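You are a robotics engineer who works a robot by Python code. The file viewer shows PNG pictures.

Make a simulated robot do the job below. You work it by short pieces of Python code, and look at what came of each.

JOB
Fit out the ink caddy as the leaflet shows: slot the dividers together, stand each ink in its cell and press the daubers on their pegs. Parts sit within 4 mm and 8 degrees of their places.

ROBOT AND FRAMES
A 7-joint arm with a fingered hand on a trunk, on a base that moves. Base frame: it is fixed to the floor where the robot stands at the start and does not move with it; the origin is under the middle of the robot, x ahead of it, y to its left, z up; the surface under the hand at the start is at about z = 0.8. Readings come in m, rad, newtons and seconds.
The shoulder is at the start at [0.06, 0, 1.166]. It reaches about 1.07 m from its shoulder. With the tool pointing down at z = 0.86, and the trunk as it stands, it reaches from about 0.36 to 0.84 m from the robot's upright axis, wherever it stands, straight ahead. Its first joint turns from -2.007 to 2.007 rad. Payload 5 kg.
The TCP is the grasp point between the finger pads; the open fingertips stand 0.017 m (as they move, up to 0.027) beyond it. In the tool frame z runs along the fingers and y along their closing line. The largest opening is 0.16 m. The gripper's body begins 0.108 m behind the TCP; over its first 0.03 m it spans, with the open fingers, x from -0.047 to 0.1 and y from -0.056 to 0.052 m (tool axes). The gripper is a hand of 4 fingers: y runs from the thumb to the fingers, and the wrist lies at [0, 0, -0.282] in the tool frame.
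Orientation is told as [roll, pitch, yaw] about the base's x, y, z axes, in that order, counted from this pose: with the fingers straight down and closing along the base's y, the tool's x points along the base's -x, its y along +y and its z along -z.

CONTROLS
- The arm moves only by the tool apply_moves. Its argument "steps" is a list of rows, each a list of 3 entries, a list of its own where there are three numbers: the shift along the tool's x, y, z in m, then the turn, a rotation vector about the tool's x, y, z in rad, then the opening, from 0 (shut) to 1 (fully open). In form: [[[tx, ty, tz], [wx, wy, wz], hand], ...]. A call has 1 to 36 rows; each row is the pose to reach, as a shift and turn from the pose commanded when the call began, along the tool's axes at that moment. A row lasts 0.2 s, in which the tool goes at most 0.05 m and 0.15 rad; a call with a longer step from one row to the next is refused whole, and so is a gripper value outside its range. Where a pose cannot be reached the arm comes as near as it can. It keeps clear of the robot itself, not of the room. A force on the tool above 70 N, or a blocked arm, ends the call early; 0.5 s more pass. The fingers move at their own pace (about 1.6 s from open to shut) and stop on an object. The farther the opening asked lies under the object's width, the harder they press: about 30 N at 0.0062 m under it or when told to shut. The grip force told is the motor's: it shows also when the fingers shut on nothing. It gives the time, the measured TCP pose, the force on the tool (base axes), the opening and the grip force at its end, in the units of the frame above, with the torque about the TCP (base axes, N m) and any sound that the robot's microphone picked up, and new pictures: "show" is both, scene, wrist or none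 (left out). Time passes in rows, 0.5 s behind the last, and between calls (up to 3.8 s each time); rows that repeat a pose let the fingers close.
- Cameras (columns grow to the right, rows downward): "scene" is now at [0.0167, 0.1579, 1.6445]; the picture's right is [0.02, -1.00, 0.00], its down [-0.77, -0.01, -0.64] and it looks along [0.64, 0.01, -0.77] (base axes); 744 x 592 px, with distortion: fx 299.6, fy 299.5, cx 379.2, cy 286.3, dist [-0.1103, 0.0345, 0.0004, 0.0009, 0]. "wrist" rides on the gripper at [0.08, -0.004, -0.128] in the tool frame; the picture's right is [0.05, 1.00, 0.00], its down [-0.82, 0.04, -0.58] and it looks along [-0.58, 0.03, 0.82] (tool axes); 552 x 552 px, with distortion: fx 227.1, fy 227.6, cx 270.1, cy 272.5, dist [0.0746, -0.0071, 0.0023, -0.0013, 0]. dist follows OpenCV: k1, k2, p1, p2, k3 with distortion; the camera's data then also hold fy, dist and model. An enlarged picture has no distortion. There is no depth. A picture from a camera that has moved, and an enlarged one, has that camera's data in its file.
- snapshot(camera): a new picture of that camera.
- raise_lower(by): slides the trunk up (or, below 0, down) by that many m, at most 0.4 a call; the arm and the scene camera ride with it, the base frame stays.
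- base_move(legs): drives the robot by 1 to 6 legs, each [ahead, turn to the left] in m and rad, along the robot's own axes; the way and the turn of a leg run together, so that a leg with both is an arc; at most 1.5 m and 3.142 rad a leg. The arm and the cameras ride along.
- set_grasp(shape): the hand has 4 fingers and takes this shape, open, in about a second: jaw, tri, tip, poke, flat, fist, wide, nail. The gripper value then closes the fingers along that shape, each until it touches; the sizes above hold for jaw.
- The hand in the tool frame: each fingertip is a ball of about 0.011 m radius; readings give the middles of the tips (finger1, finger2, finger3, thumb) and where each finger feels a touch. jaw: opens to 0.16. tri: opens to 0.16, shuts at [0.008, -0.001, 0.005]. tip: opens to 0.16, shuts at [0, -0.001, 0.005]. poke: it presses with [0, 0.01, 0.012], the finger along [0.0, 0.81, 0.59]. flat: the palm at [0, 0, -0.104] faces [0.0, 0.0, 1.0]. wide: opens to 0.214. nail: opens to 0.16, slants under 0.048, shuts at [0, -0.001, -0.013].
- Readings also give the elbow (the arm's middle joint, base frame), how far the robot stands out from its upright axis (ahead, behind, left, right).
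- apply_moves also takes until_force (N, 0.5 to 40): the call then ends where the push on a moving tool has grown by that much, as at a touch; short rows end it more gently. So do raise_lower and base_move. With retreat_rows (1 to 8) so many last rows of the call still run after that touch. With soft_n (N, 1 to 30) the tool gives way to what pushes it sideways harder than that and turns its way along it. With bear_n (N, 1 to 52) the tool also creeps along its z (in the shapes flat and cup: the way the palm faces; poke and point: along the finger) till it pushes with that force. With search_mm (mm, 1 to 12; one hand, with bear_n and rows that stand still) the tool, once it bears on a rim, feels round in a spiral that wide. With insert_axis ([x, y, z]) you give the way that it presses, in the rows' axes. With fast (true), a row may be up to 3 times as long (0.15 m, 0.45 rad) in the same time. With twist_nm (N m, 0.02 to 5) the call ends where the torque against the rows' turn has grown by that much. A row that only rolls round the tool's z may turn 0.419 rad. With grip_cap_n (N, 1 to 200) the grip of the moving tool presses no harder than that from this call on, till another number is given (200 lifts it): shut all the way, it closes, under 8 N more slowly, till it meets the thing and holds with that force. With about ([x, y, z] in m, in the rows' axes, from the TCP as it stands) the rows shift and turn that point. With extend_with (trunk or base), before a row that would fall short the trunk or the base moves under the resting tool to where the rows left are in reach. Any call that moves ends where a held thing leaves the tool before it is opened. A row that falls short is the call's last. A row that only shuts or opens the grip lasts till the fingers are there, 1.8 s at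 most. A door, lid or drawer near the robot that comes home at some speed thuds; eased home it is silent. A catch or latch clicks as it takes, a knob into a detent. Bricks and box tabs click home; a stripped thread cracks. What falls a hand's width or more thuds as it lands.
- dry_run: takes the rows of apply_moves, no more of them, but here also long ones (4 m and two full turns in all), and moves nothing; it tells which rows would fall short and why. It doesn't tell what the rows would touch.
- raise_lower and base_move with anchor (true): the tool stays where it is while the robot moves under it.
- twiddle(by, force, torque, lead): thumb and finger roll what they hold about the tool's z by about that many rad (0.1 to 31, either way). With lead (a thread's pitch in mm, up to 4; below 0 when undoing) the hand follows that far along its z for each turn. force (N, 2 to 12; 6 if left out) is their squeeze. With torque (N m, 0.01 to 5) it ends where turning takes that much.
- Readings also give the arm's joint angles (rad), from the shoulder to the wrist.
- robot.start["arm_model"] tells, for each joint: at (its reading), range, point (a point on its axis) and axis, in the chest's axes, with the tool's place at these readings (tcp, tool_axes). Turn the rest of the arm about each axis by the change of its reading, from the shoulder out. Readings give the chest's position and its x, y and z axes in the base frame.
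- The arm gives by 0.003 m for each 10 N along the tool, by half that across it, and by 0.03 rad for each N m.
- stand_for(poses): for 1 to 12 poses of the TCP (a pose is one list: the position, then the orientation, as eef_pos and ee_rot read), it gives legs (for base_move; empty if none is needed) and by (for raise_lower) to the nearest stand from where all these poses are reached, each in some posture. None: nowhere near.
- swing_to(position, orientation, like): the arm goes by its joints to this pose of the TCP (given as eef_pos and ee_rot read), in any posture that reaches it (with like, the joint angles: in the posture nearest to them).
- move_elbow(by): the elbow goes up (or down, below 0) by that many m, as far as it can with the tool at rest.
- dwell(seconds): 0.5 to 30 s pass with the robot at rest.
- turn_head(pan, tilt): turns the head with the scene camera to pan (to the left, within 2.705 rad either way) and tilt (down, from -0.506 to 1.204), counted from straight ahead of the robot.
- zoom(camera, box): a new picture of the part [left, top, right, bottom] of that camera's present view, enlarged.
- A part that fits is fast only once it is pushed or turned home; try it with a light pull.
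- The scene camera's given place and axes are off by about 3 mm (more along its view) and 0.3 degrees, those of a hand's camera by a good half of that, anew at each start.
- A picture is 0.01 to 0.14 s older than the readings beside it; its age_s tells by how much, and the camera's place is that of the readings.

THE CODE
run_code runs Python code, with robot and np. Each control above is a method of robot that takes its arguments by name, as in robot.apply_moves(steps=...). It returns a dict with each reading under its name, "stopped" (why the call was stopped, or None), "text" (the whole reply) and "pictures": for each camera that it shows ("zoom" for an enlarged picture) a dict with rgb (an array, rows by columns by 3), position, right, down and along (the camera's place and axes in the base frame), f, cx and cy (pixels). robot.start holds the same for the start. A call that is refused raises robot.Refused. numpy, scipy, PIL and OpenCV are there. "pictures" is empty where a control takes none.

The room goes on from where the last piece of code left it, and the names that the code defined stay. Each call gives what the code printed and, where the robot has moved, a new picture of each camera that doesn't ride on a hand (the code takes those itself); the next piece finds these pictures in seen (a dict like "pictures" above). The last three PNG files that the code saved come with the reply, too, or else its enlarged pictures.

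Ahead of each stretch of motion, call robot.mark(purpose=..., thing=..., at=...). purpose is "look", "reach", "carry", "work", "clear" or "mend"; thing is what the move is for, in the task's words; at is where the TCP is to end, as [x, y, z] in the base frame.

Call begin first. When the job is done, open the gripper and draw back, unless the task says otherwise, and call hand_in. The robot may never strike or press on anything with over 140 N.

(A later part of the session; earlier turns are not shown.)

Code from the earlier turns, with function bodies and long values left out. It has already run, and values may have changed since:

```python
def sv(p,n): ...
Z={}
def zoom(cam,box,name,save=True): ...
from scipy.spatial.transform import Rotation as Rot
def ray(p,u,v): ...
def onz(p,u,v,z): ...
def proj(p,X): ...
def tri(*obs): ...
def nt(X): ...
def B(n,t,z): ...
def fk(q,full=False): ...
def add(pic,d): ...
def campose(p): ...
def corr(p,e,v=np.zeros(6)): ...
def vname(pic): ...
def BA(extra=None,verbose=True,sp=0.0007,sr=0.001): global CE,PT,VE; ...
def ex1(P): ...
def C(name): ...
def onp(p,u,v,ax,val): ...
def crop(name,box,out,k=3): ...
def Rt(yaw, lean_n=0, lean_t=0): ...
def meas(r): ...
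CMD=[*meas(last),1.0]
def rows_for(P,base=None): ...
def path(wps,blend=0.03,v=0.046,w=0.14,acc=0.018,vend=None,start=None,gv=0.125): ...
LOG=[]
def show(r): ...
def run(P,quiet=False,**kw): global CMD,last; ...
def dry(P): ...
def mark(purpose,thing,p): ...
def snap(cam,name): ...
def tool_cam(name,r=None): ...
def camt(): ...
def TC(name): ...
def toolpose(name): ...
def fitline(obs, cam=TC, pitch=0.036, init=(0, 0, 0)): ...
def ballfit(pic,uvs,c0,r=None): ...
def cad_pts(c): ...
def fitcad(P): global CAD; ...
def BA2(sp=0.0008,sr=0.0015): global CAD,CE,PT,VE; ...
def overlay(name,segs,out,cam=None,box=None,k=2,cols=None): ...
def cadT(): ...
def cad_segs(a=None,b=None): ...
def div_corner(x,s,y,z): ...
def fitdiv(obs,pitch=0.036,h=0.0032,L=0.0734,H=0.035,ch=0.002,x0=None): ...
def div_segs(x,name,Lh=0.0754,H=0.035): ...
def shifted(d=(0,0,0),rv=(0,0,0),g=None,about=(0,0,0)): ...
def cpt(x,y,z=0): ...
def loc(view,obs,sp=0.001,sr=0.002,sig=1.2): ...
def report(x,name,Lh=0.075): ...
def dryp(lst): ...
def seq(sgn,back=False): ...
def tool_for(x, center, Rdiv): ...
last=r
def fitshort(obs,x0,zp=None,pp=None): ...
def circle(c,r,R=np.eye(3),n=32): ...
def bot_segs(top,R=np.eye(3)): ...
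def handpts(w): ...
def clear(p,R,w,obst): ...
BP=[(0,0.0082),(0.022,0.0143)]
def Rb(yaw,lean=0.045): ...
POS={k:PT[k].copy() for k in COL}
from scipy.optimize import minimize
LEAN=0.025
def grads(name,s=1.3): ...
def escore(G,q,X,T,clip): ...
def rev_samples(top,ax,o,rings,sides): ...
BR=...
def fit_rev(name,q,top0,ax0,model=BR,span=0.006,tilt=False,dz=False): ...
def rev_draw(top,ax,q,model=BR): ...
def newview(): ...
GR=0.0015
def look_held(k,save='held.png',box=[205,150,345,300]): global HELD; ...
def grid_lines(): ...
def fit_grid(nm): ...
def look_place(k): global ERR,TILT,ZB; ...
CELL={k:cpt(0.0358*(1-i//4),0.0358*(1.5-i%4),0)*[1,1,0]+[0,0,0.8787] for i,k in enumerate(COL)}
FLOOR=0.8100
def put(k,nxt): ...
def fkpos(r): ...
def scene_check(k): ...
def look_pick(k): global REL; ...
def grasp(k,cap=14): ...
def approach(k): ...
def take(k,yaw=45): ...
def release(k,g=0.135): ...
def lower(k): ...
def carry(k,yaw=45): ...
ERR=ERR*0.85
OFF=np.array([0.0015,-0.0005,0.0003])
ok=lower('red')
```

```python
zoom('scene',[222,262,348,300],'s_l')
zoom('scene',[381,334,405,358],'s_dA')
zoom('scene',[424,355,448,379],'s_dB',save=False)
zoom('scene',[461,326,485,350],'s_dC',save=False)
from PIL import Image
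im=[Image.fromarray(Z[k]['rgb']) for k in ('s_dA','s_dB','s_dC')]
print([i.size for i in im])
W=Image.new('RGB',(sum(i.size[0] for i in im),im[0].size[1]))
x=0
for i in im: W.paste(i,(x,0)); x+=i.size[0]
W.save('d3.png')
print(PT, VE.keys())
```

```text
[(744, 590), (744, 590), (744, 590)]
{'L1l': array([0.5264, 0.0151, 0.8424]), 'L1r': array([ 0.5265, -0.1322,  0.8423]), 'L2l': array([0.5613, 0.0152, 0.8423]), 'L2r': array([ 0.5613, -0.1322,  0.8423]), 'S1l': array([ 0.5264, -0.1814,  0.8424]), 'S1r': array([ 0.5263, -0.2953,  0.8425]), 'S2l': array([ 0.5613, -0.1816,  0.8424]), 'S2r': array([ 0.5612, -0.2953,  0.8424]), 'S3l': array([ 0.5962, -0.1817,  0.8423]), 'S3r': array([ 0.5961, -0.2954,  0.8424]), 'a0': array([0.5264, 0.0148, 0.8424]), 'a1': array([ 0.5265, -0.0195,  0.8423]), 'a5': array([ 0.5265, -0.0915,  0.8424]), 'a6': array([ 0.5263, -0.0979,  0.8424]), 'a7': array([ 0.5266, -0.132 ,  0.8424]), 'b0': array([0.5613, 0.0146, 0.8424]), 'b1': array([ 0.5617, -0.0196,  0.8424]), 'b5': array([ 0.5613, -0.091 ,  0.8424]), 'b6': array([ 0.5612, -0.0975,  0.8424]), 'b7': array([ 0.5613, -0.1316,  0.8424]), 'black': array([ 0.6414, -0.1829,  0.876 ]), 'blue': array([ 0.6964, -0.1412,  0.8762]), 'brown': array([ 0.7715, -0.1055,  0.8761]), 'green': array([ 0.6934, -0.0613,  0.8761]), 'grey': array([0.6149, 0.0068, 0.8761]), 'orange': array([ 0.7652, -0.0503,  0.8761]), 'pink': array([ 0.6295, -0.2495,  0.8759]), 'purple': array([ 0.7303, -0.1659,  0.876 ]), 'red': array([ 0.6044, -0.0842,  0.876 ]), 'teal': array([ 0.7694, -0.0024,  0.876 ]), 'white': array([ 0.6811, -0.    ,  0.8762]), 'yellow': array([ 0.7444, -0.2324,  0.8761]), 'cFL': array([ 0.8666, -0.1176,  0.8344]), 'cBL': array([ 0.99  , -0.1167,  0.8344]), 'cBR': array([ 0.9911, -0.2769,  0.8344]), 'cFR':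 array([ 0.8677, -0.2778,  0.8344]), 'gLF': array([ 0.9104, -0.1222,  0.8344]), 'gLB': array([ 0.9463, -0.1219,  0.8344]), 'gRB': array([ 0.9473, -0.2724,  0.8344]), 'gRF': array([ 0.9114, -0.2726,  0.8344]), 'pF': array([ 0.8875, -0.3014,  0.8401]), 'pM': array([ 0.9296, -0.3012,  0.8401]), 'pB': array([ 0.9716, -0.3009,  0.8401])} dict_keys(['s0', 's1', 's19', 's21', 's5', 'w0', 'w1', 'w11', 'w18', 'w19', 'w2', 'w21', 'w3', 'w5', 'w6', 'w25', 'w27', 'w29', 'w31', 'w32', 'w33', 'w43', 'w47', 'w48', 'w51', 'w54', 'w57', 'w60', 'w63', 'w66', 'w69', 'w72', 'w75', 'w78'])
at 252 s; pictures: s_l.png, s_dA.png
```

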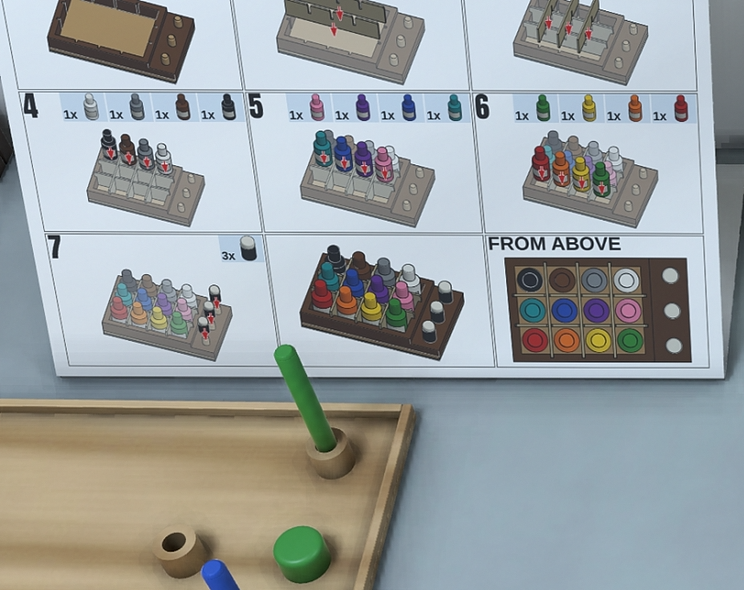

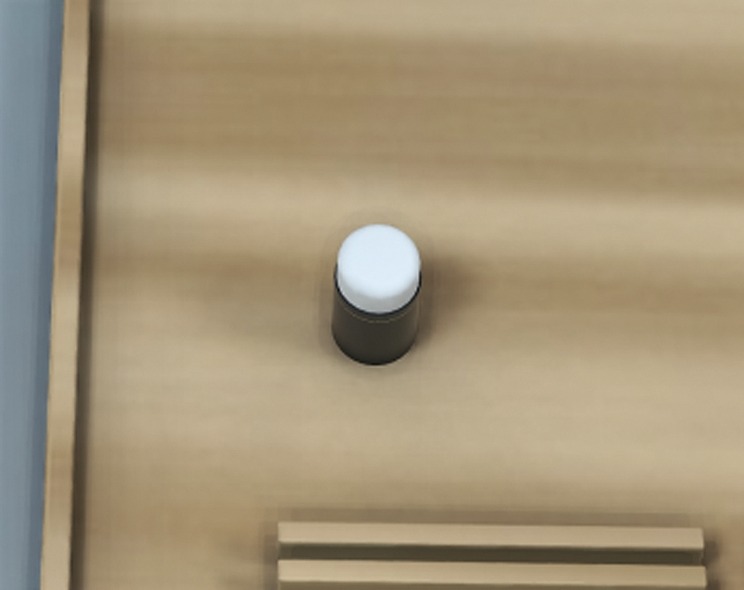

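```python
def dmodel(r1,r2,h1,h2):
    # depth from top; h1 = sleeve top depth, h2 = whole height
    return ([(0.0008,r2-0.0003,1.6,4.68,30),(h1,r2,-1.4,1.4,20),(h2-0.0003,r1,-1.45,1.45,36)],[(h1+0.001,h2-0.001,r1,16),(0.002,h1-0.001,r2,5)])
G0={'A':(0.620,-0.035),'B':(0.548,-0.158),'C':(0.649,-0.292)}
DP={}
for k in 'ABC':
    nm='s_d'+k; q=C(nm); m=dmodel(0.0088,0.008,0.008,0.033)
    top,ax,s=fit_rev(nm,q,[*G0[k],0.8075+0.033],[0,0,1],model=m,span=0.008)
    def sc(y,G):
        x=y/1000
        return -escore(G,q,*rev_samples(np.array([x[0],x[1],0.8075+x[5]]),np.array([0,0,1.]),q['position'],*dmodel(*x[2:])),0.04)
    y0=np.r_[top[:2],0.0088,0.008,0.008,0.033]*1000
    for sg in (5,3,1.5):
        G=grads(nm,sg)
        r=minimize(sc,y0,args=(G,),method='Nelder-Mead',options=dict(initial_simplex=np.vstack([y0,y0+0.7*np.eye(6)]),xatol=0.02,fatol=1e-5,maxiter=3000)); y0=r.x
    print(k,y0,-r.fun); x=y0/1000; DP[k]=np.array([x[0],x[1],0.8075+x[5]])
    overlay(nm,rev_draw(DP[k],np.array([0,0,1.]),q,dmodel(*x[2:])),f'd{k}.png',box=(250,170,500,420),k=3)
print(POS['red'],GR,OFF,FLOOR)
```

```text
A [618.9774 -34.9505   8.9736   8.8848   7.3536  32.5015] 0.8697271681182401
B [ 546.8903 -159.5604    8.9422    8.9383    7.1444   32.5812] 0.8717201218458213
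C [ 648.7224 -292.5733    8.9981    8.8646    7.5277   32.164 ] 0.9010345576409113
[ 0.6044 -0.0842  0.876 ] 0.0015 [ 0.0015 -0.0005  0.0003] 0.81
at 252 s; pictures: dA.png, dB.png, dC.png
```

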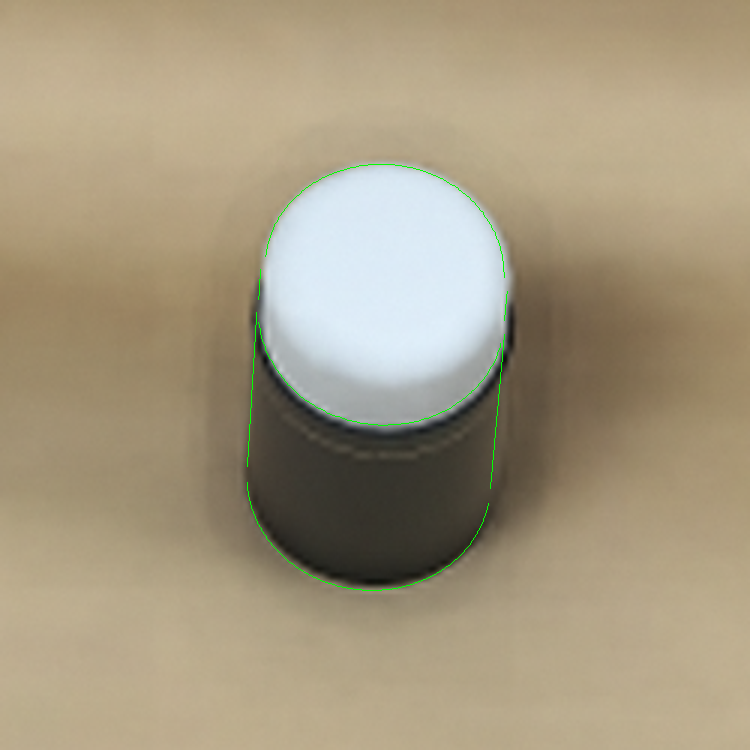

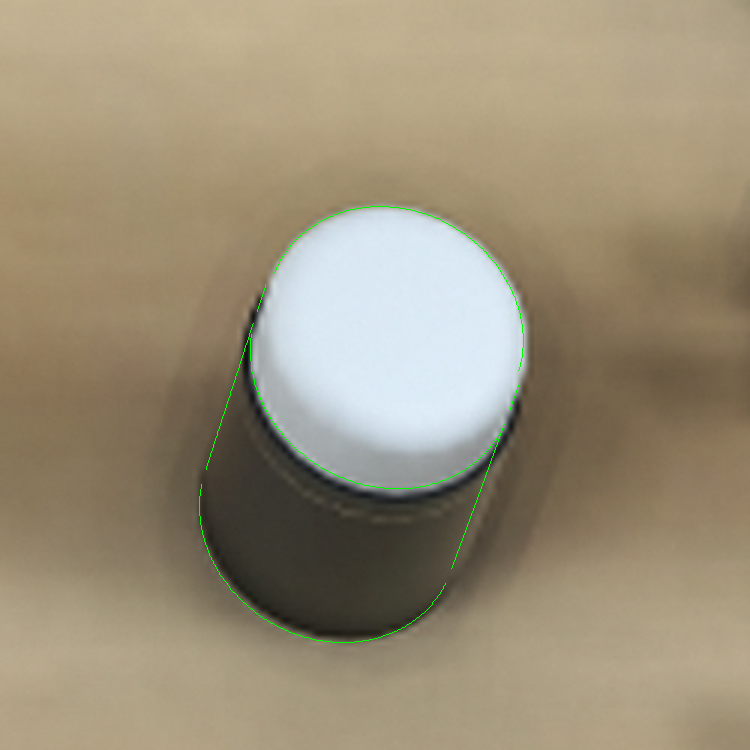

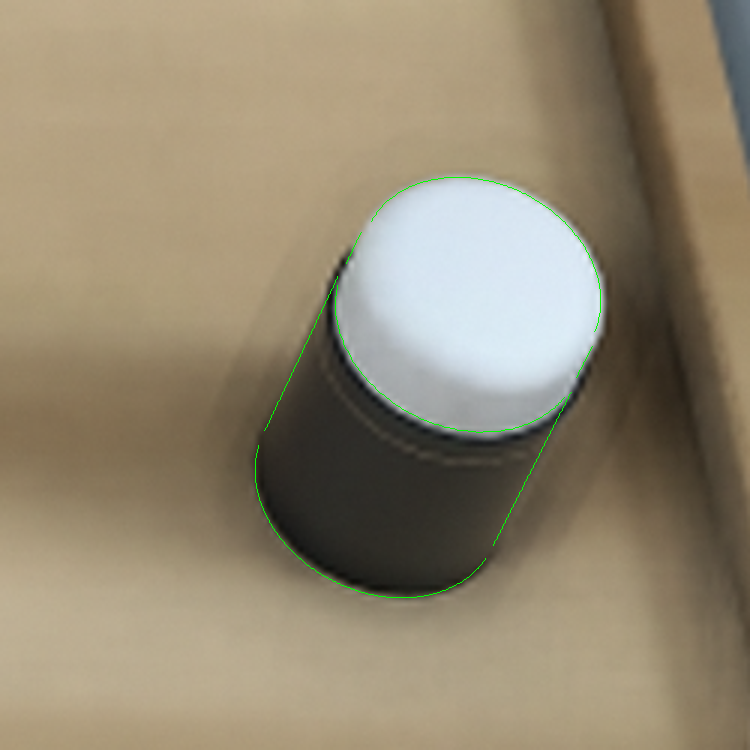

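```python
am=robot.start['arm_model']; print(am)
print(last['text'])
for c,m,q in LOG[-48::3]: print(np.round(c[0],3), np.round(q,2))
q=C('s_c'); print('back edge',onz(q,620,160,0.80),onz(q,620,175,0.80))
zoom('scene',[455,236,500,272],'s_w')
```

```text
{'at': [-0.47298, 0.12078, -0.1885, 1.92772, -0.33475, 1.29032, -1.65649], 'range': [[-1.95477, 1.95477], [-0.31416, 2.70526], [-2.56563, 2.56563], [0.03491, 2.56563], [-2.86234, 2.86234], [-2.86234, 2.86234], [-3.00197, 3.00197]], 'point': [[0.06, -0.0001, -0.0999], [0.06, -0.0001, 0.0001], [0.0724, 0.0062, 0.1153], [0.1391, 0.0321, 0.3795], [0.264, 0.0682, 0.357], [0.4928, 0.1326, 0.2347], [0.4928, 0.1326, 0.1647]], 'axis': [[0.0, 0.0001, -1.0], [-0.4556, 0.8902, 0.0001], [0.1072, 0.0548, 0.9927], [-0.2819, 0.9592, -0.0225], [0.8559, 0.2408, -0.4576], [0.0742, 0.8628, -0.5001], [0.0001, 0.0, -1.0]], 'slides': [False, False, False, False, False, False, False], 'tcp': [0.4928, 0.1326, -0.047], 'tool_axes': [[-1.0, 0.0001, -0.0001], [0.0001, 1.0, 0.0], [0.0001, 0.0, -1.0]]}
time: 251.5
eef_pos: [0.8843, 0.1922, 0.8773]
ee_rot: [0.028, 0.0, 1.155]
force: [-0.4, -0.1, 0.8]
mean force: [0.32, -0.06, 0.56]
ft_torque: [0.0, 0.01, -0.05]
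width: 0.0212
finger_force: 0.1
shape: tip
fingertips: [[0.0309, 0.1074, -0.0031], [0.0004, 0.022, 0.0075], [-0.0299, 0.1093, -0.0029], [-0.0001, -0.0235, 0.0045]]
joint angles: [0.253, 1.035, 0.485, 1.197, -0.796, 1.216, -2.426]
elbow: [0.5957, -0.0139, 1.3346]
joints allow a turn about the tool's z of: [6.283, -0.698]
trunk travel left (down, up): [-0.776, 0.214]
robot x, y, heading: [0.197, -0.0898, 0.365]
stands out: [0.811, 0.302, 0.345, 0.345]
chest position: [0.1971, -0.0904, 1.1664]
chest axes: [[0.9329, 0.3602, -0.0001], [-0.3602, 0.9329, 0.0], [0.0001, 0.0001, 1.0]]
head pan, tilt: [0.016, 0.878]
[ 0.962 -0.18   0.921] [ 0.21  1.22  0.54  0.7  -0.97  1.59 -2.7 ]
[ 0.642 -0.183  0.875] [ 0.66  0.62  0.69  2.16 -0.85  0.71 -2.43]
[ 0.964 -0.143  0.878] [ 0.17  1.26  0.53  0.72 -0.94  1.5  -2.62]
[ 0.633 -0.254  0.876] [ 0.75  0.59  0.6   2.16 -0.75  0.67 -2.25]
[ 0.929 -0.252  0.876] [ 0.38  1.16  0.53  0.95 -0.9   1.37 -2.59]
[ 0.929 -0.215  0.921] [ 0.32  1.1   0.54  0.95 -0.91  1.45 -2.64]
[ 0.697 -0.143  0.875] [ 0.36  0.63  0.45  2.   -0.62  0.71 -1.41]
[ 0.932 -0.178  0.878] [ 0.27  1.15  0.52  0.96 -0.9   1.38 -2.55]
[ 0.771 -0.001  0.873] [ 0.18  0.85  0.6   1.66 -0.83  0.97 -2.  ]
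[ 0.928 -0.144  0.877] [ 0.23  1.13  0.52  1.01 -0.87  1.33 -2.5 ]
[ 0.893 -0.249  0.92 ] [ 0.42  0.99  0.52  1.18 -0.83  1.31 -2.54]
[ 0.745 -0.233  0.875] [ 0.57  0.76  0.54  1.8  -0.75  0.87 -2.34]
[ 0.896 -0.216  0.877] [ 0.36  1.05  0.5   1.18 -0.82  1.23 -2.53]
[ 0.767 -0.052  0.875] [ 0.22  0.8   0.53  1.71 -0.76  0.92 -2.04]
[ 0.895 -0.177  0.877] [ 0.3   1.04  0.48  1.19 -0.8   1.22 -2.48]
[ 0.894 -0.142  0.92 ] [ 0.26  0.97  0.5   1.2  -0.8   1.29 -2.46]
back edge [ 1.0546 -0.3471  0.8   ] [ 1.0457 -0.3455  0.8   ]
at 252 s; pictures: s_w.png
```

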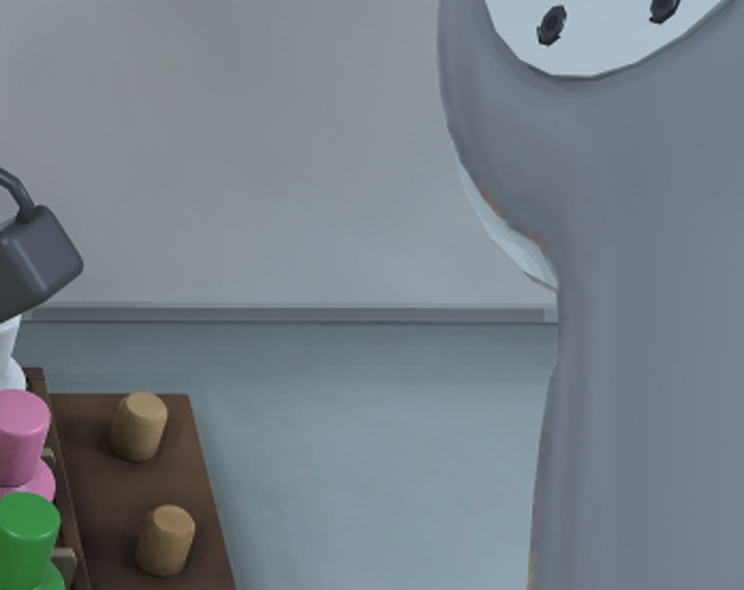

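```python
zoom('scene',[535,310,615,374],'s_f')
print([k for k in Z if k[0]=='s'])
snap('wrist','w_full')
```

```text
['s0_above', 's0_long', 's0_short', 's0_b1', 's0_b2', 's0_under', 's0_left', 's0_edge', 's0_base', 's0_fin', 's1_caddy', 's1_tray', 's1_long', 's1_short', 's1_b1', 's1_b2', 's2_full', 's2_hand', 's5_c', 's7_c', 's10_c', 's17_c', 's18_c', 's19_tray', 's19_b', 's21_c', 's22_c', 's23_c', 's23_x', 's24_c', 's25_c', 's28_c', 's33_c', 's35_c', 's35_t', 's_c', 's99_k', 's_t', 's_l', 's_dA', 's_dB', 's_dC', 's_w', 's_f']
at 252 s; pictures: s_f.png, w_full.png
```

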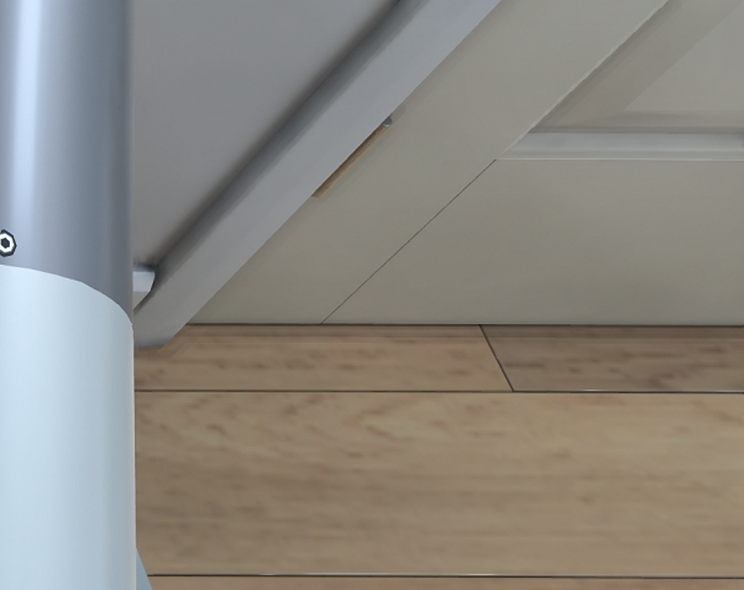

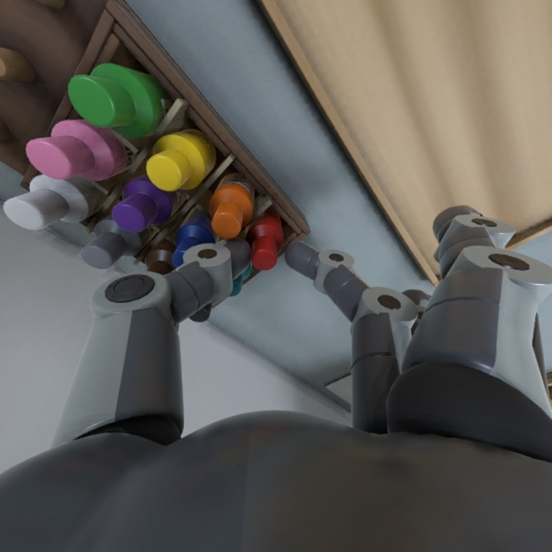

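```python
q=C('s_f'); print('door floor',onz(q,300,324,0),onz(q,700,325,0),'frame foot',onz(q,160,347,0))
q=C('s_w'); o=q['position']; print(o)
for v in (302,307,322): 
    oo,d=ray(q,300,v); print(v,[ (n,round((oo+d*(n-oo[0])/d[0])[2],4)) for n in (1.046,1.06,1.08,1.10)])
q=C('s2_full'); print(q['position'])
for k in ('s0_edge','s0_left','s1_caddy'): print(k,C(k)['position'],Z[k]['rgb'].shape)
sv(Z['s1_caddy'],'old.png')
zoom('scene',[90,240,150,288],'s_w2')
```

```text
door floor [ 1.0677 -1.1876  0.    ] [ 1.0718 -1.4878  0.    ] frame foot [ 1.0468 -1.0753  0.    ]
[0.1711 0.0018 1.6464]
302 [(1.046, np.float64(0.8082)), (1.06, np.float64(0.7948)), (1.08, np.float64(0.7756)), (1.1, np.float64(0.7564))]
307 [(1.046, np.float64(0.8062)), (1.06, np.float64(0.7928)), (1.08, np.float64(0.7735)), (1.1, np.float64(0.7543))]
322 [(1.046, np.float64(0.8003)), (1.06, np.float64(0.7867)), (1.08, np.float64(0.7674)), (1.1, np.float64(0.748))]
[0.171  0.0019 1.6458]
s0_edge [0.077  0.1396 1.6456] (590, 744, 3)
s0_left [0.077  0.1396 1.6456] (590, 744, 3)
s1_caddy [0.1707 0.0014 1.6461] (590, 744, 3)
at 252 s; pictures: old.png, s_w2.png
```

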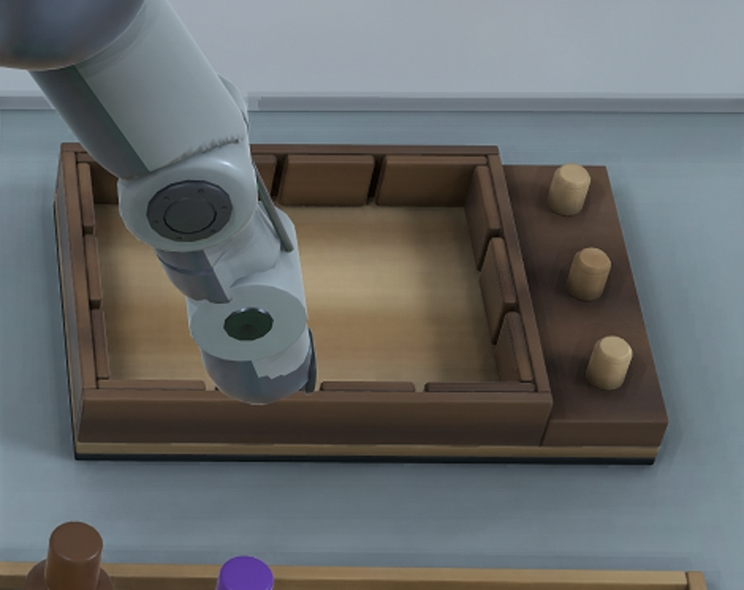

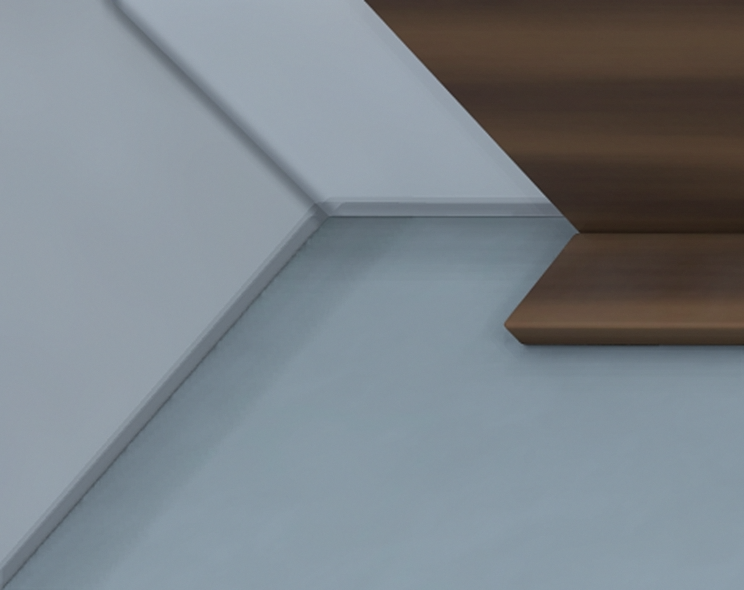

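```python
def Rd(yaw,pitch=0,lean=LEAN):  # pitch>0: wrist toward tool +x (camera side)
    return Rb(np.radians(yaw),lean)@Rot.from_rotvec([0,-np.radians(pitch),0]).as_matrix()
print('check', -Rd(125,10)[:,2], Rd(125)[:,0])
BODY=np.array([[x,y,-0.125,0.0] for x in (-0.04,0.04) for y in (-0.052,0.048)]+[[x,y,-0.135,0.0] for x in (0.07,0.1) for y in (-0.02,0.012)])
OB=[(k,CELL[k],BP) for k in CELL]
for pk in ('pB','pM','pF'):
    ob=OB+[(o,np.r_[PT[o][:2],0.8565],[(0,0.009)]) for o in ('pB','pM','pF') if o!=pk]
    print(pk)
    for yaw in (50,60,100,110,120,130,140,150,-110,-120,-130):
        row=[]
        for pitch in (-10,0,10):
            R=Rd(yaw,pitch); p=np.r_[PT[pk][:2],0.8565-0.011]-R@[0,0,0.005]
            c=min(clear(p,R,w,ob) for w in (0.016,0.025))
            S=np.vstack([handpts(0.025),BODY]); X=p+S[:,:3]@R.T; wl=1.05-(X[:,0]+S[:,3]).max()
            row.append(f'{c[0]*1000:5.1f} {c[1]:6s} wall {wl*1000:5.0f}')
        print('  ',yaw,' | '.join(row))
```

```text
check [ 0.1198 -0.1281  0.9845] [ 0.5736 -0.8192  0.    ]
pB
   50 -12.5 purple wall    -4 | -12.5 purple wall     8 | -12.5 purple wall    14
   60 -12.0 yellow wall    -2 | -12.0 yellow wall     3 | -12.0 yellow wall     8
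   100  -9.7 pM     wall    -1 |  -8.8 pM     wall    -2 |  -7.7 pM     wall    -4
   110 -11.4 pF     wall     3 | -11.4 pF     wall    -1 | -11.2 pF     wall    -4
   120  -3.8 pM     wall     8 |  -1.9 pF     wall     3 |  -1.0 pF     wall    -3
   130   0.1 pM     wall    12 |   3.4 pM     wall    -4 |   6.5 pM     wall   -18
   140   2.6 white  wall     6 |   6.5 white  wall   -13 |  10.3 white  wall   -30
   150  -2.4 white  wall     2 |   1.2 white  wall   -20 |   4.7 white  wall   -39
   -110  -8.4 pM     wall   -61 |  -6.3 pM     wall   -63 |  -4.2 pM     wall   -64
   -120  -4.0 pM     wall   -56 |  -1.2 pM     wall   -58 |  -3.1 pink   wall   -60
   -130  -0.6 pM     wall   -47 |  -3.9 pink   wall   -50 |  -6.9 pink   wall   -52
pM
   50 -12.5 yellow wall    38 | -12.5 yellow wall    50 | -12.5 yellow wall    56
   60  -4.0 pB     wall    40 |  -1.2 pB     wall    45 |  -3.6 pF     wall    50
   100  -9.9 pB     wall    41 | -11.2 pB     wall    40 | -11.8 pB     wall    38
   110  -6.7 pF     wall    45 |  -6.7 pB     wall    41 |  -8.8 pB     wall    38
   120  -3.8 pF     wall    50 |  -1.4 pB     wall    45 |  -4.1 pB     wall    39
   130  -8.5 white  wall    54 |  -3.3 white  wall    38 |  -1.0 pB     wall    24
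   140 -10.6 white  wall    48 |  -9.3 white  wall    29 |  -5.8 white  wall    12
   150  -6.0 pink   wall    44 |  -9.2 white  wall    22 | -10.6 white  wall     3
   -110  -8.4 pF     wall   -19 |  -6.3 pF     wall   -21 |  -6.3 pB     wall   -22
   -120  -4.0 pF     wall   -14 |  -1.2 pF     wall   -16 |  -3.6 pB     wall   -18
   -130  -0.6 pF     wall    -5 |  -3.9 green  wall    -8 |  -8.9 green  wall   -10
pF
   50  -0.6 pM     wall    81 |   3.1 pM     wall    92 |   6.3 pM     wall    98
   60  -4.0 pM     wall    82 |  -1.2 pM     wall    87 |   1.5 pM     wall    92
   100  -9.9 pM     wall    83 | -11.2 pM     wall    82 | -11.8 pM     wall    80
   110  -4.6 pM     wall    87 |  -6.7 pM     wall    83 |  -8.8 pM     wall    80
   120  -2.6 pink   wall    92 |  -1.4 pM     wall    87 |  -4.1 pM     wall    81
   130  -6.8 pink   wall    97 |  -3.5 pink   wall    80 |  -1.0 pM     wall    66
   140  -5.7 pink   wall    90 |  -6.6 pink   wall    71 |  -5.3 pink   wall    54
   150 -10.2 green  wall    86 |  -6.7 green  wall    64 |  -6.9 pink   wall    45
   -110 -10.9 pB     wall    23 | -11.1 pB     wall    21 | -11.4 pB     wall    20
   -120   0.0 pB     wall    28 |  -0.8 pB     wall    26 |  -3.6 pM     wall    24
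   -130   6.9 pM     wall    37 |   3.7 pM     wall    34 |   0.5 pM     wall    32
at 252 s; pictures: none, as the robot has not moved
```

```python
GL=np.concatenate([np.linspace(a,b,60) for a,b in grid_lines()])
RIM=np.concatenate([np.linspace(PT[a],PT[b],80) for a,b in (('cFL','cFR'),('cFR','cBR'),('cBR','cBL'))])
print(GL.min(0),GL.max(0))
def hp2(w):
    S=handpts(w); m=np.abs(S[:,0])>0.02; S[m,1]+=0.003*(S[m,1]<0.1); return S
def clr(pk,yaw,pitch,done,dep=0.007,ws=(0.016,0.023)):
    ob=OB+[(o,np.r_[PT[o][:2],0.8565],[(0,0.0093)]) if o in done else (o+'peg',PT[o],[(0,0.006)]) for o in ('pB','pM','pF') if o!=pk]
    R=Rd(yaw,pitch); p=np.r_[PT[pk][:2],0.8565-dep]-R@[0,0,0.005]
    c=min(clear(p,R,w,ob) for w in ws)
    S=hp2(0.017); X=p+S[:,:3]@R.T
    for nm,Q in (('div',GL),('rim',RIM)):
        d=(np.linalg.norm(X[:,None]-Q[None],axis=2)-S[:,3:4]).min()-0.0015
        c=min(c,(d,nm))
    S=np.vstack([handpts(ws[1]),BODY]); X=p+S[:,:3]@R.T; wl=1.05-(X[:,0]+S[:,3]).max()
    return c,wl
for pk,done,ys in (('pM',[],(55,60,65,95,100,105,110,115,120)),('pM',['pF'],(105,110,115,120,125,130)),('pM',['pF','pB'],(110,115,120,125)),('pB',[],(105,110,115,120,125,130)),('pB',['pM'],(120,125,130,135,140)),('pF',[],(30,40,50,-110,-120,-130)),('pF',['pM'],(35,45,55,-120,-130,-140,120))):
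    print(pk,done)
    for yaw in ys:
        print('  ',yaw,' | '.join('%5.1f %-6s wall %3.0f'%(c[0]*1000,c[1],wl*1000) for c,wl in (clr(pk,yaw,pi,done) for pi in (-10,-5,0,5,10))))
```

```text
[ 0.8666 -0.2778  0.8344] [ 0.9911 -0.1167  0.8455]
pM []
   55  -6.2 yellow wall  40 |  -5.3 yellow wall  45 |  -4.7 yellow wall  48 |  -4.5 yellow wall  50 |  -4.3 yellow wall  53
   60  -4.1 div    wall  41 |  -3.9 div    wall  43 |  -3.0 div    wall  45 |  -1.6 div    wall  48 |   0.2 div    wall  50
   65   0.9 rim    wall  39 |   1.5 div    wall  41 |   2.1 div    wall  43 |   3.1 div    wall  45 |   4.4 div    wall  47
   95   2.7 pBpeg  wall  41 |   2.7 pBpeg  wall  40 |   2.7 pBpeg  wall  40 |   2.7 pBpeg  wall  40 |   2.6 pBpeg  wall  39
   100   3.2 pBpeg  wall  42 |   3.2 pBpeg  wall  41 |   3.1 pBpeg  wall  40 |   3.1 pBpeg  wall  39 |   3.1 pBpeg  wall  38
   105   4.0 pBpeg  wall  43 |   3.9 pBpeg  wall  42 |   3.9 pBpeg  wall  41 |   3.9 pBpeg  wall  39 |   3.8 pBpeg  wall  38
   110   5.0 white  wall  45 |   5.0 pBpeg  wall  43 |   5.0 pBpeg  wall  42 |   4.9 pBpeg  wall  40 |   4.8 pBpeg  wall  39
   115   3.2 white  wall  47 |   4.7 white  wall  45 |   6.2 pBpeg  wall  43 |   6.2 pBpeg  wall  41 |   6.1 pBpeg  wall  39
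   120  -0.0 white  wall  50 |   2.3 white  wall  48 |   3.8 white  wall  45 |   5.4 white  wall  43 |   6.1 rim    wall  39
pM ['pF']
   105  -6.2 pF     wall  43 |  -5.7 pF     wall  42 |  -5.1 pF     wall  41 |  -4.6 pF     wall  39 |  -4.1 pF     wall  38
   110  -4.7 pF     wall  45 |  -4.0 pF     wall  43 |  -3.3 pF     wall  42 |  -2.6 pF     wall  40 |  -2.0 pF     wall  39
   115  -2.7 pF     wall  47 |  -1.9 pF     wall  45 |  -1.1 pF     wall  43 |  -0.4 pF     wall  41 |   0.2 pF     wall  39
   120  -0.4 pF     wall  50 |   0.5 pF     wall  48 |   1.3 pF     wall  45 |   2.0 pF     wall  43 |   2.6 pF     wall  39
   125  -3.4 white  wall  53 |  -0.7 white  wall  50 |   1.7 white  wall  44 |   3.0 white  wall  37 |   4.4 white  wall  31
   130  -5.9 white  wall  54 |  -3.8 white  wall  46 |  -1.5 white  wall  38 |   0.9 white  wall  31 |   2.2 white  wall  24
pM ['pF', 'pB']
   110  -4.7 pF     wall  45 |  -4.6 pB     wall  43 |  -5.3 pB     wall  42 |  -6.0 pB     wall  40 |  -6.7 pB     wall  39
   115  -2.7 pF     wall  47 |  -2.2 pB     wall  45 |  -3.0 pB     wall  43 |  -3.8 pB     wall  41 |  -4.6 pB     wall  39
   120  -0.4 pF     wall  50 |   0.3 pB     wall  48 |  -0.5 pB     wall  45 |  -1.4 pB     wall  43 |  -2.2 pB     wall  39
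   125  -3.4 white  wall  53 |  -0.7 white  wall  50 |   1.7 white  wall  44 |   1.2 pB     wall  37 |   0.3 pB     wall  31
pB []
   105  -4.4 pFpeg  wall   1 |  -2.4 pFpeg  wall  -0 |  -0.1 pFpeg  wall  -1 |   2.1 pFpeg  wall  -3 |   4.5 pFpeg  wall  -4
   110  -5.1 pFpeg  wall   3 |  -3.1 pFpeg  wall   1 |  -0.8 pFpeg  wall  -0 |   1.6 pFpeg  wall  -2 |   4.1 pFpeg  wall  -4
   115  -2.2 pFpeg  wall   5 |  -0.8 pFpeg  wall   3 |   1.1 pFpeg  wall   1 |   3.2 pFpeg  wall  -1 |   5.4 pFpeg  wall  -3
   120   3.4 pFpeg  wall   8 |   4.2 pFpeg  wall   6 |   5.4 pFpeg  wall   3 |   6.1 rim    wall   1 |   6.1 rim    wall  -3
   125   5.0 rim    wall  11 |   5.0 rim    wall   8 |   5.1 rim    wall   2 |   5.1 rim    wall  -5 |   5.1 rim    wall -11
   130   4.1 rim    wall  12 |   4.2 rim    wall   4 |   4.2 rim    wall  -4 |   4.2 rim    wall -11 |   4.3 rim    wall -18
pB ['pM']
   120  -0.4 pM     wall   8 |   0.5 pM     wall   6 |   1.3 pM     wall   3 |   2.0 pM     wall   1 |   2.6 pM     wall  -3
   125   0.9 pM     wall  11 |   2.3 pM     wall   8 |   3.6 pM     wall   2 |   4.4 pM     wall  -5 |   5.0 pM     wall -11
   130   2.7 pM     wall  12 |   4.2 pM     wall   4 |   4.2 rim    wall  -4 |   4.2 rim    wall -11 |   4.3 rim    wall -18
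   135   3.4 rim    wall   9 |   3.4 rim    wall  -0 |   3.5 rim    wall  -9 |   3.5 rim    wall -17 |   3.5 rim    wall -25
   140   2.8 rim    wall   6 |   2.9 rim    wall  -4 |   2.9 rim    wall -13 |   2.9 rim    wall -22 |   2.9 rim    wall -30
pF []
   30  -4.4 div    wall  81 |  -4.3 div    wall  91 |  -3.5 div    wall 100 |  -1.9 div    wall 110 |  -1.1 yellow wall 116
   40   4.1 rim    wall  80 |   4.0 rim    wall  88 |   4.0 rim    wall  96 |   4.0 rim    wall 103 |   4.0 rim    wall 107
   50   5.4 rim    wall  81 |   5.4 rim    wall  87 |   5.3 rim    wall  93 |   5.3 rim    wall  96 |   5.3 rim    wall  99
   -110   4.1 pBpeg  wall  23 |   1.7 pBpeg  wall  22 |  -0.7 pBpeg  wall  21 |  -2.9 pBpeg  wall  21 |  -4.9 pBpeg  wall  20
   -120   6.0 rim    wall  28 |   5.9 rim    wall  27 |   5.9 rim    wall  26 |   5.1 pBpeg  wall  25 |   4.4 pBpeg  wall  24
   -130   4.1 rim    wall  37 |   4.1 rim    wall  36 |   4.1 rim    wall  34 |   4.1 rim    wall  33 |   4.0 rim    wall  32
pF ['pM']
   35   0.4 rim    wall  80 |   2.3 rim    wall  89 |   3.5 rim    wall  98 |   3.5 rim    wall 107 |   3.5 rim    wall 111
   45   4.4 pM     wall  80 |   4.6 rim    wall  87 |   4.6 rim    wall  95 |   4.6 rim    wall  99 |   4.6 rim    wall 103
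   55   0.7 pM     wall  82 |   1.6 pM     wall  87 |   2.5 pM     wall  90 |   3.3 pM     wall  93 |   3.9 pM     wall  95
   -120   3.0 pM     wall  28 |   2.4 pM     wall  27 |   1.7 pM     wall  26 |   0.9 pM     wall  25 |  -0.1 pM     wall  24
   -130   4.1 rim    wall  37 |   4.1 rim    wall  36 |   4.1 rim    wall  34 |   4.1 rim    wall  33 |   3.0 pM     wall  32
   -140   2.8 rim    wall  49 |   2.8 rim    wall  48 |   2.8 rim    wall  46 |   2.8 rim    wall  45 |   2.7 rim    wall  44
   120  -0.4 pink   wall  92 |   0.3 pM     wall  90 |  -0.5 pM     wall  87 |  -1.4 pM     wall  85 |  -2.2 pM     wall  81
at 252 s; pictures: none, as the robot has not moved
```

```python
DM=([(0.0008,0.0085,1.6,4.68,30),(0.0074,0.0088,-1.4,1.4,24),(0.0322,0.009,-1.45,1.45,36)],[(0.010,0.031,0.009,16),(0.002,0.006,0.0087,4)])
DH=0.0325; DEP=0.0075
for k in DP: DP[k][2]=0.840
PLAN={'B':('pM',-95,-248,0),'C':('pB',-200,-232,-6),'A':('pF',-150,-130,-3)}
def gpose(top,yaw,pitch):
    R=Rd(yaw,pitch); return np.array(top)-[0,0,DEP]-R@[0,0,0.005],R
def pathclear(P,done=()):
    ob=OB+[(o,np.r_[PT[o][:2],0.8565],[(0,0.0093)]) for o in done]
    cs=[clear(p,R,max(g*0.16,0.017),ob) for p,R,g in P]
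    S=np.vstack([handpts(0.03),BODY]); wl=[1.05-((p+S[:,:3]@R.T)[:,0]+S[:,3]).max() for p,R,g in P]
    print('rows',len(P),'clear(mm)',[round(c[0]*1000) for c in cs],'wall',round(min(wl)*1000))
def appath(k,zt=0.935):
    pk,y0,y1,pi=PLAN[k]; h,Rk=gpose(DP[k],y0,pi); h=h+OFF; p0=CMD[0].copy(); Rn=CMD[1].copy(); g0=CMD[2]
    return h,path([(p0+[0,0,0.022],Rn,g0,0.02),(np.r_[p0[:2],zt],Rn,g0),(np.r_[h[:2],0.90],Rk,0.2),(h+[0,0,0.025],Rk,0.2,0.03),(h,Rk,0.2,0.012)],blend=0.028,w=0.145)
h,P=appath('B',0.945); pathclear(P)
L=[(P[8][0],P[8][1]),(P[14][0],P[14][1]),(h,P[-1][1])]
def pg(k): 
    pk,y0,y1,pi=PLAN[k]; return gpose(np.r_[PT[pk][:2],0.8565],y1,pi)
dryp(L+[([0.74,-0.23,0.94],Rd(-170)),pg('B'),pg('C')])
```

```text
rows 24 clear(mm) [4, 23, 46, 47, 49, 59, 75, 93, 107, 107, 108, 111, 115, 117, 120, 128, 142, 161, 181, 194, 193, 191, 190, 189] wall 88
would fall short: row 4, 5, 6 (row 4: joint 7 at its end (1 is at the shoulder); short by 0.067 m and 1.466 rad; another posture of the arm reaches the last pose; with extend_with the robot looks for a place from which the rows are in reach)
fingertips at the last pose, as now bent (base frame): [[0.984, -0.036, 0.862], [1.003, 0.053, 0.847], [0.932, -0.006, 0.856], [1.026, 0.092, 0.849]]
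at 252 s; pictures: scene
```

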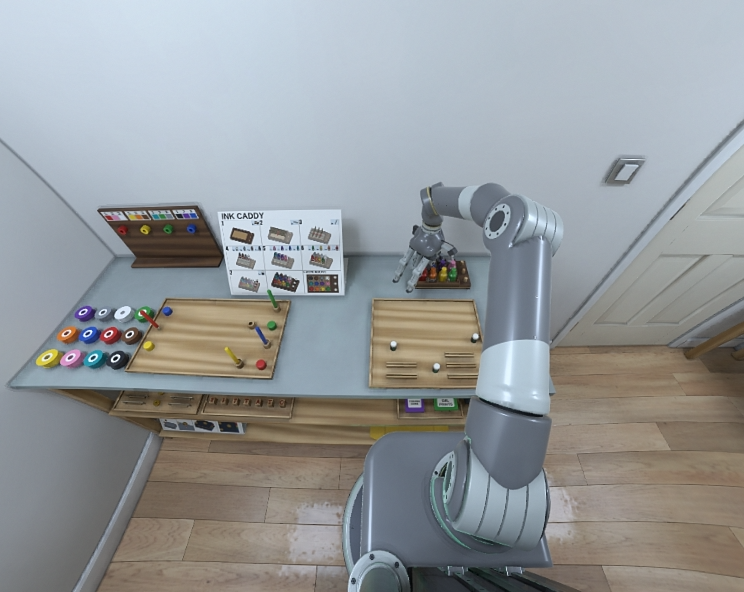

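```python
def unwrap(rows):
    prev=np.zeros(3)
    for r in rows:
        v=np.array(r[1]); a=np.linalg.norm(v)
        if a>1e-6:
            v=min((v/a*(a+2*np.pi*k) for k in (-1,0,1)),key=lambda x:np.linalg.norm(x-prev))
        r[1]=[float(x) for x in v]; prev=v
    return rows
PP=[(np.array(p,float),R,0.1) for p,R in L+[([0.66,-0.2,0.94],Rd(-130)),([0.74,-0.23,0.94],Rd(-170)),([0.85,-0.27,0.94],Rd(-210)),pg('B'),pg('C')]]
rows=unwrap(rows_for(PP)); print(np.round([r[1] for r in rows],2))
print(robot.dry_run(steps=rows)['text'])
```

```text
[[ 0.   -0.02  0.88]
 [ 0.   -0.05  1.73]
 [ 0.   -0.06  2.44]
 [ 0.   -0.08  3.05]
 [-0.   -0.1   3.75]
 [-0.01 -0.12  4.45]
 [-0.01 -0.14  5.11]
 [-0.26 -0.41  4.8 ]]
every row is in reach
fingertips at the last pose, as now bent (base frame): [[0.984, -0.036, 0.862], [1.003, 0.053, 0.847], [0.932, -0.006, 0.856], [1.026, 0.092, 0.849]]
at 252 s; pictures: scene
```

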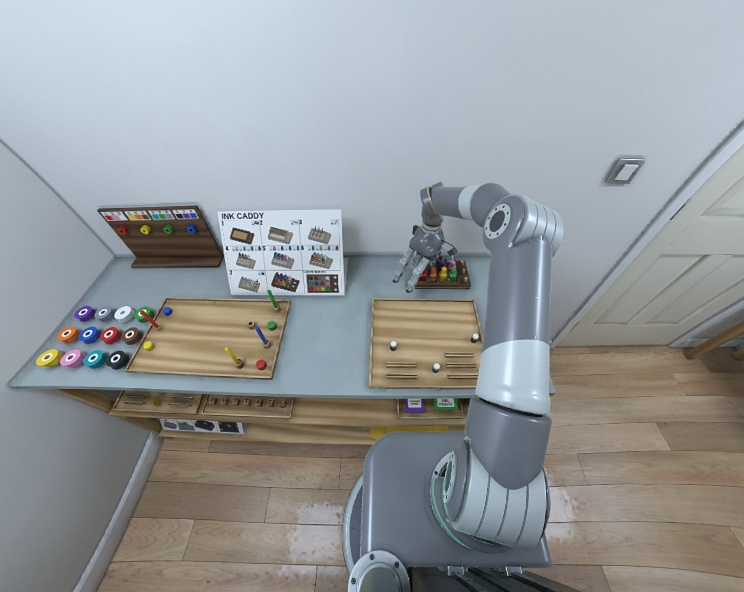

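```python
DBOX=[200,140,350,290]
def dlook_pick(k):
    global DREL
    v=newview(); nm=v+'_a'; zoom('wrist',DBOX,nm,save=False)
    q=C(nm); top,ax,s=fit_rev(nm,q,DP[k],[0,0,1],model=DM); tp,tR=toolpose(nm)
    DREL=top-[0,0,DEP]-(tp+tR@[0,-0.001,0.005]); print(k,'seen-map(mm)',(top-DP[k])*1000,'score',round(s,2),'needed shift',DREL*1000)
    overlay(nm,rev_draw(top,ax,q,DM),'pick.png',k=1); return nm
mark('reach','dauber',h)
r=run(P); nm=dlook_pick('B')
```

```text
t=256.8 stop=None pos=[ 0.546  -0.1608  0.8359] d_cmd(mm)=[-2.3097 -0.7237 -1.8984] drot(mrad)=[ 1.8171 -2.1676 -0.9392] F=[ 1.02    0.1397 -0.7   ] T=[0.0036 0.0093 0.01  ] w=0.0313 gf=0.1
    fingertips: [[0.0306, 0.1251, -0.0152], [0.0, 0.0267, 0.006], [-0.0296, 0.1249, -0.0147], [0.0, -0.0288, 0.0038]] | joint angles: [0.024, 0.466, 0.012, 2.464, -0.084, 0.215, 0.049] | joints allow a turn about the tool's z of: [4.363, -4.014] | trunk travel left (down, up): [-0.776, 0.214]
B seen-map(mm) [ 1.1496 -0.0958  0.    ] score 0.93 needed shift [ 1.0613  1.4995 -0.5484]
at 257 s; pictures: scene, pick.png
```

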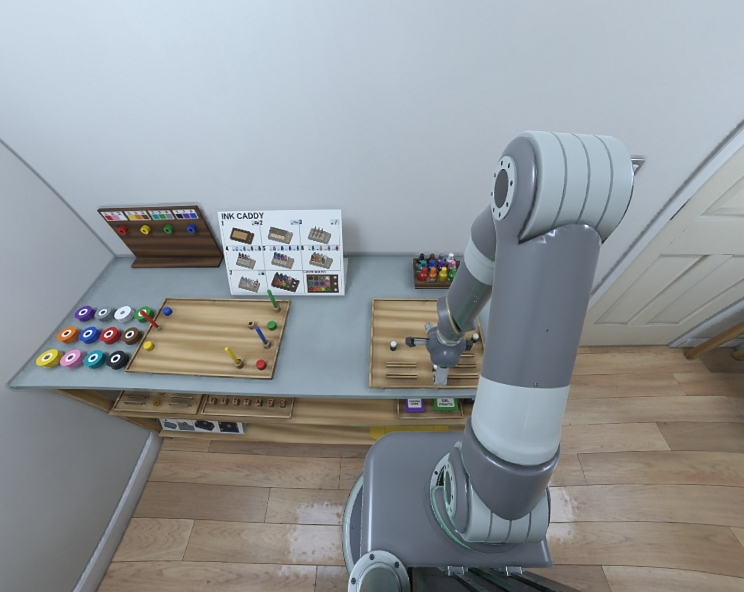

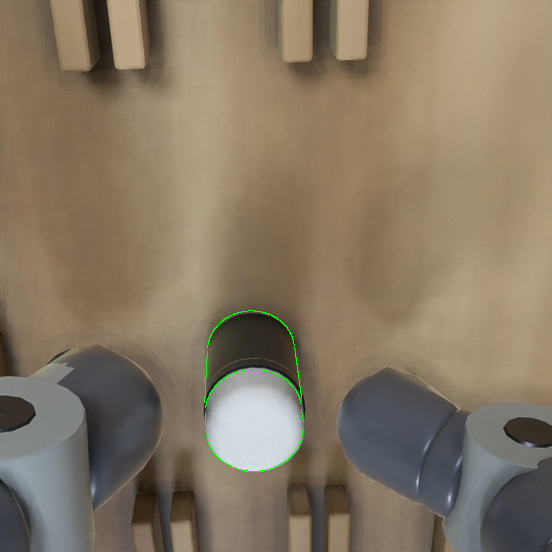

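```python
def dlook_held(k,save='held.png'):
    global DHELD
    v=newview(); nm=v+'_a'; zoom('wrist',DBOX,nm,save=False)
    R=Rd(PLAN[k][1],PLAN[k][3]); a0=R.T@[0,0,1]; t0=np.array([0,-0.001,0.005])+a0*DEP
    q=TC(nm); top,ax,s=fit_rev(nm,q,t0,a0,model=DM,span=0.003,tilt=True,dz=True)
    DHELD=(top,ax); print(k,'in hand top',top*1000,'axis',ax,'(nominal',a0,') bottom',(top-ax*DH)*1000,'score',round(s,2))
    if save: overlay(nm,rev_draw(top,ax,q,DM),save,cam=q,k=2,box=(130,250,400,520))
    return nm
def dgrasp(k,cap=20):
    d=DREL.copy(); d[2]=0 if abs(d[2])<0.0012 else d[2]*0.7
    g=shifted(d); mark('reach','dauber',g[0])
    P=([g] if np.linalg.norm(d)>0.001 else [])+[(g[0],g[1],0.0)]
    r=run(P,grip_cap_n=cap); return dlook_held(k)
dgrasp('B')
```

```text
t=258.4 stop=None pos=[ 0.5489 -0.1586  0.8382] d_cmd(mm)=[-0.4764 -0.023   0.4016] drot(mrad)=[ 1.8192 -2.1657  1.0608] F=[0.6628 0.6006 1.    ] T=[-0.0129 -0.0057  0.05  ] w=0.0139 gf=20.3
    fingertips: [[0.0294, 0.1133, -0.0052], [0.0002, 0.0159, 0.0049], [-0.0299, 0.112, -0.0056], [-0.0002, -0.0184, 0.0033]] | touch: [-, [-0.0011, 0.0089, 0.008], -, [-0.0011, -0.0096, 0.0062]] | joint angles: [0.016, 0.464, 0.012, 2.463, -0.084, 0.216, 0.052] | joints allow a turn about the tool's z of: [4.363, -4.014] | trunk travel left (down, up): [-0.776, 0.214]
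B in hand top [-0.6278 -1.5658 -1.637 ] axis [ 0.0069  0.0023 -1.    ] (nominal [ 0.      0.025  -0.9997] ) bottom [-0.8522 -1.6395 30.8621] score 0.7
at 258 s; pictures: scene, held.png
```

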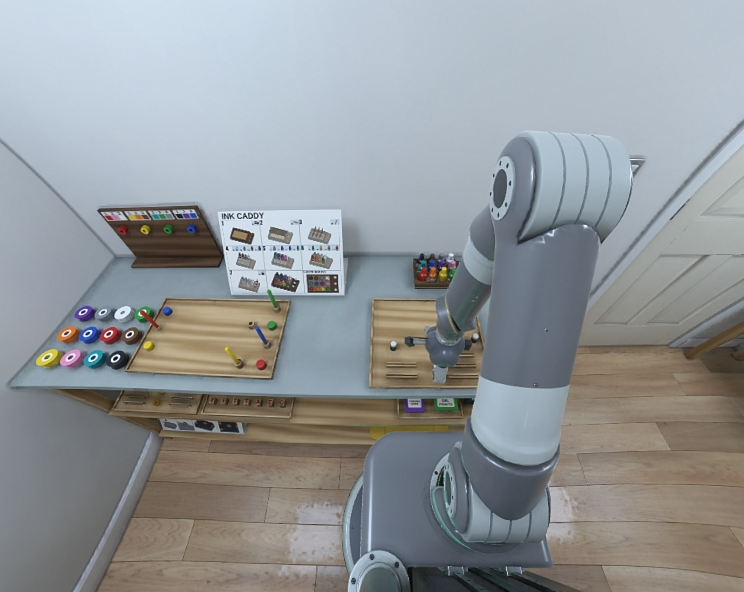

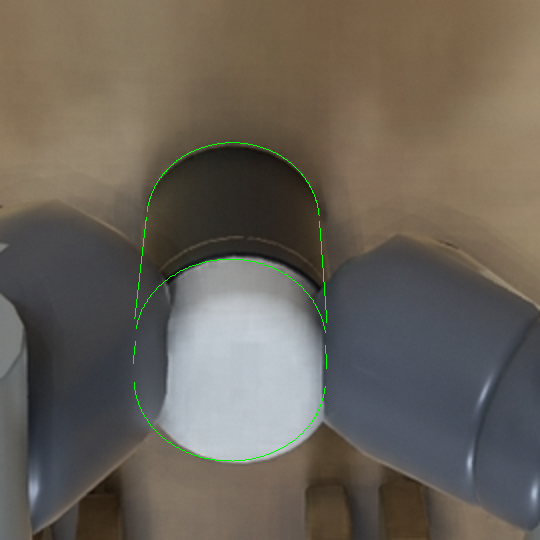

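```python
def dcarry(k,done=(),go=True):
    pk,y0,y1,pi=PLAN[k]; Rk=Rd(y1,pi); p0=CMD[0].copy(); R1=CMD[1].copy()
    h=np.r_[PT[pk][:2],0.854]-Rk@(DHELD[0]-DHELD[1]*DH)+[0.0018,0,0]
    P=path([(p0+[0,0,0.015],R1,0,0.018),(np.r_[p0[:2],0.895],R1,0),(np.r_[h[:2],0.935],Rk,0),(h,Rk,0,0.03)],blend=0.026,w=0.145)
    pathclear(P,done)
    if go:
        mark('carry','dauber',h-[0,0,0.030]); run(P)
    return P
P=dcarry('B',go=False); dry(P)
print([round(p[2],3) for p,_,_ in P])
```

```text
rows 24 clear(mm) [189, 192, 185, 166, 150, 137, 125, 119, 117, 115, 112, 111, 112, 95, 76, 57, 41, 33, 35, 40, 46, 42, 28, 20] wall 39
every row is in reach
fingertips at the last pose, as now bent (base frame): [[0.915, -0.044, 0.892], [0.965, 0.045, 0.88], [0.875, 0.001, 0.892], [0.99, 0.068, 0.881]]
[np.float64(0.852), np.float64(0.878), np.float64(0.896), np.float64(0.898), np.float64(0.9), np.float64(0.902), np.float64(0.905), np.float64(0.907), np.float64(0.909), np.float64(0.911), np.float64(0.913), np.float64(0.915), np.float64(0.917), np.float64(0.919), np.float64(0.921), np.float64(0.923), np.float64(0.926), np.float64(0.928), np.float64(0.93), np.float64(0.932), np.float64(0.934), np.float64(0.923), np.float64(0.898), np.float64(0.885)]
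at 258 s; pictures: scene
```

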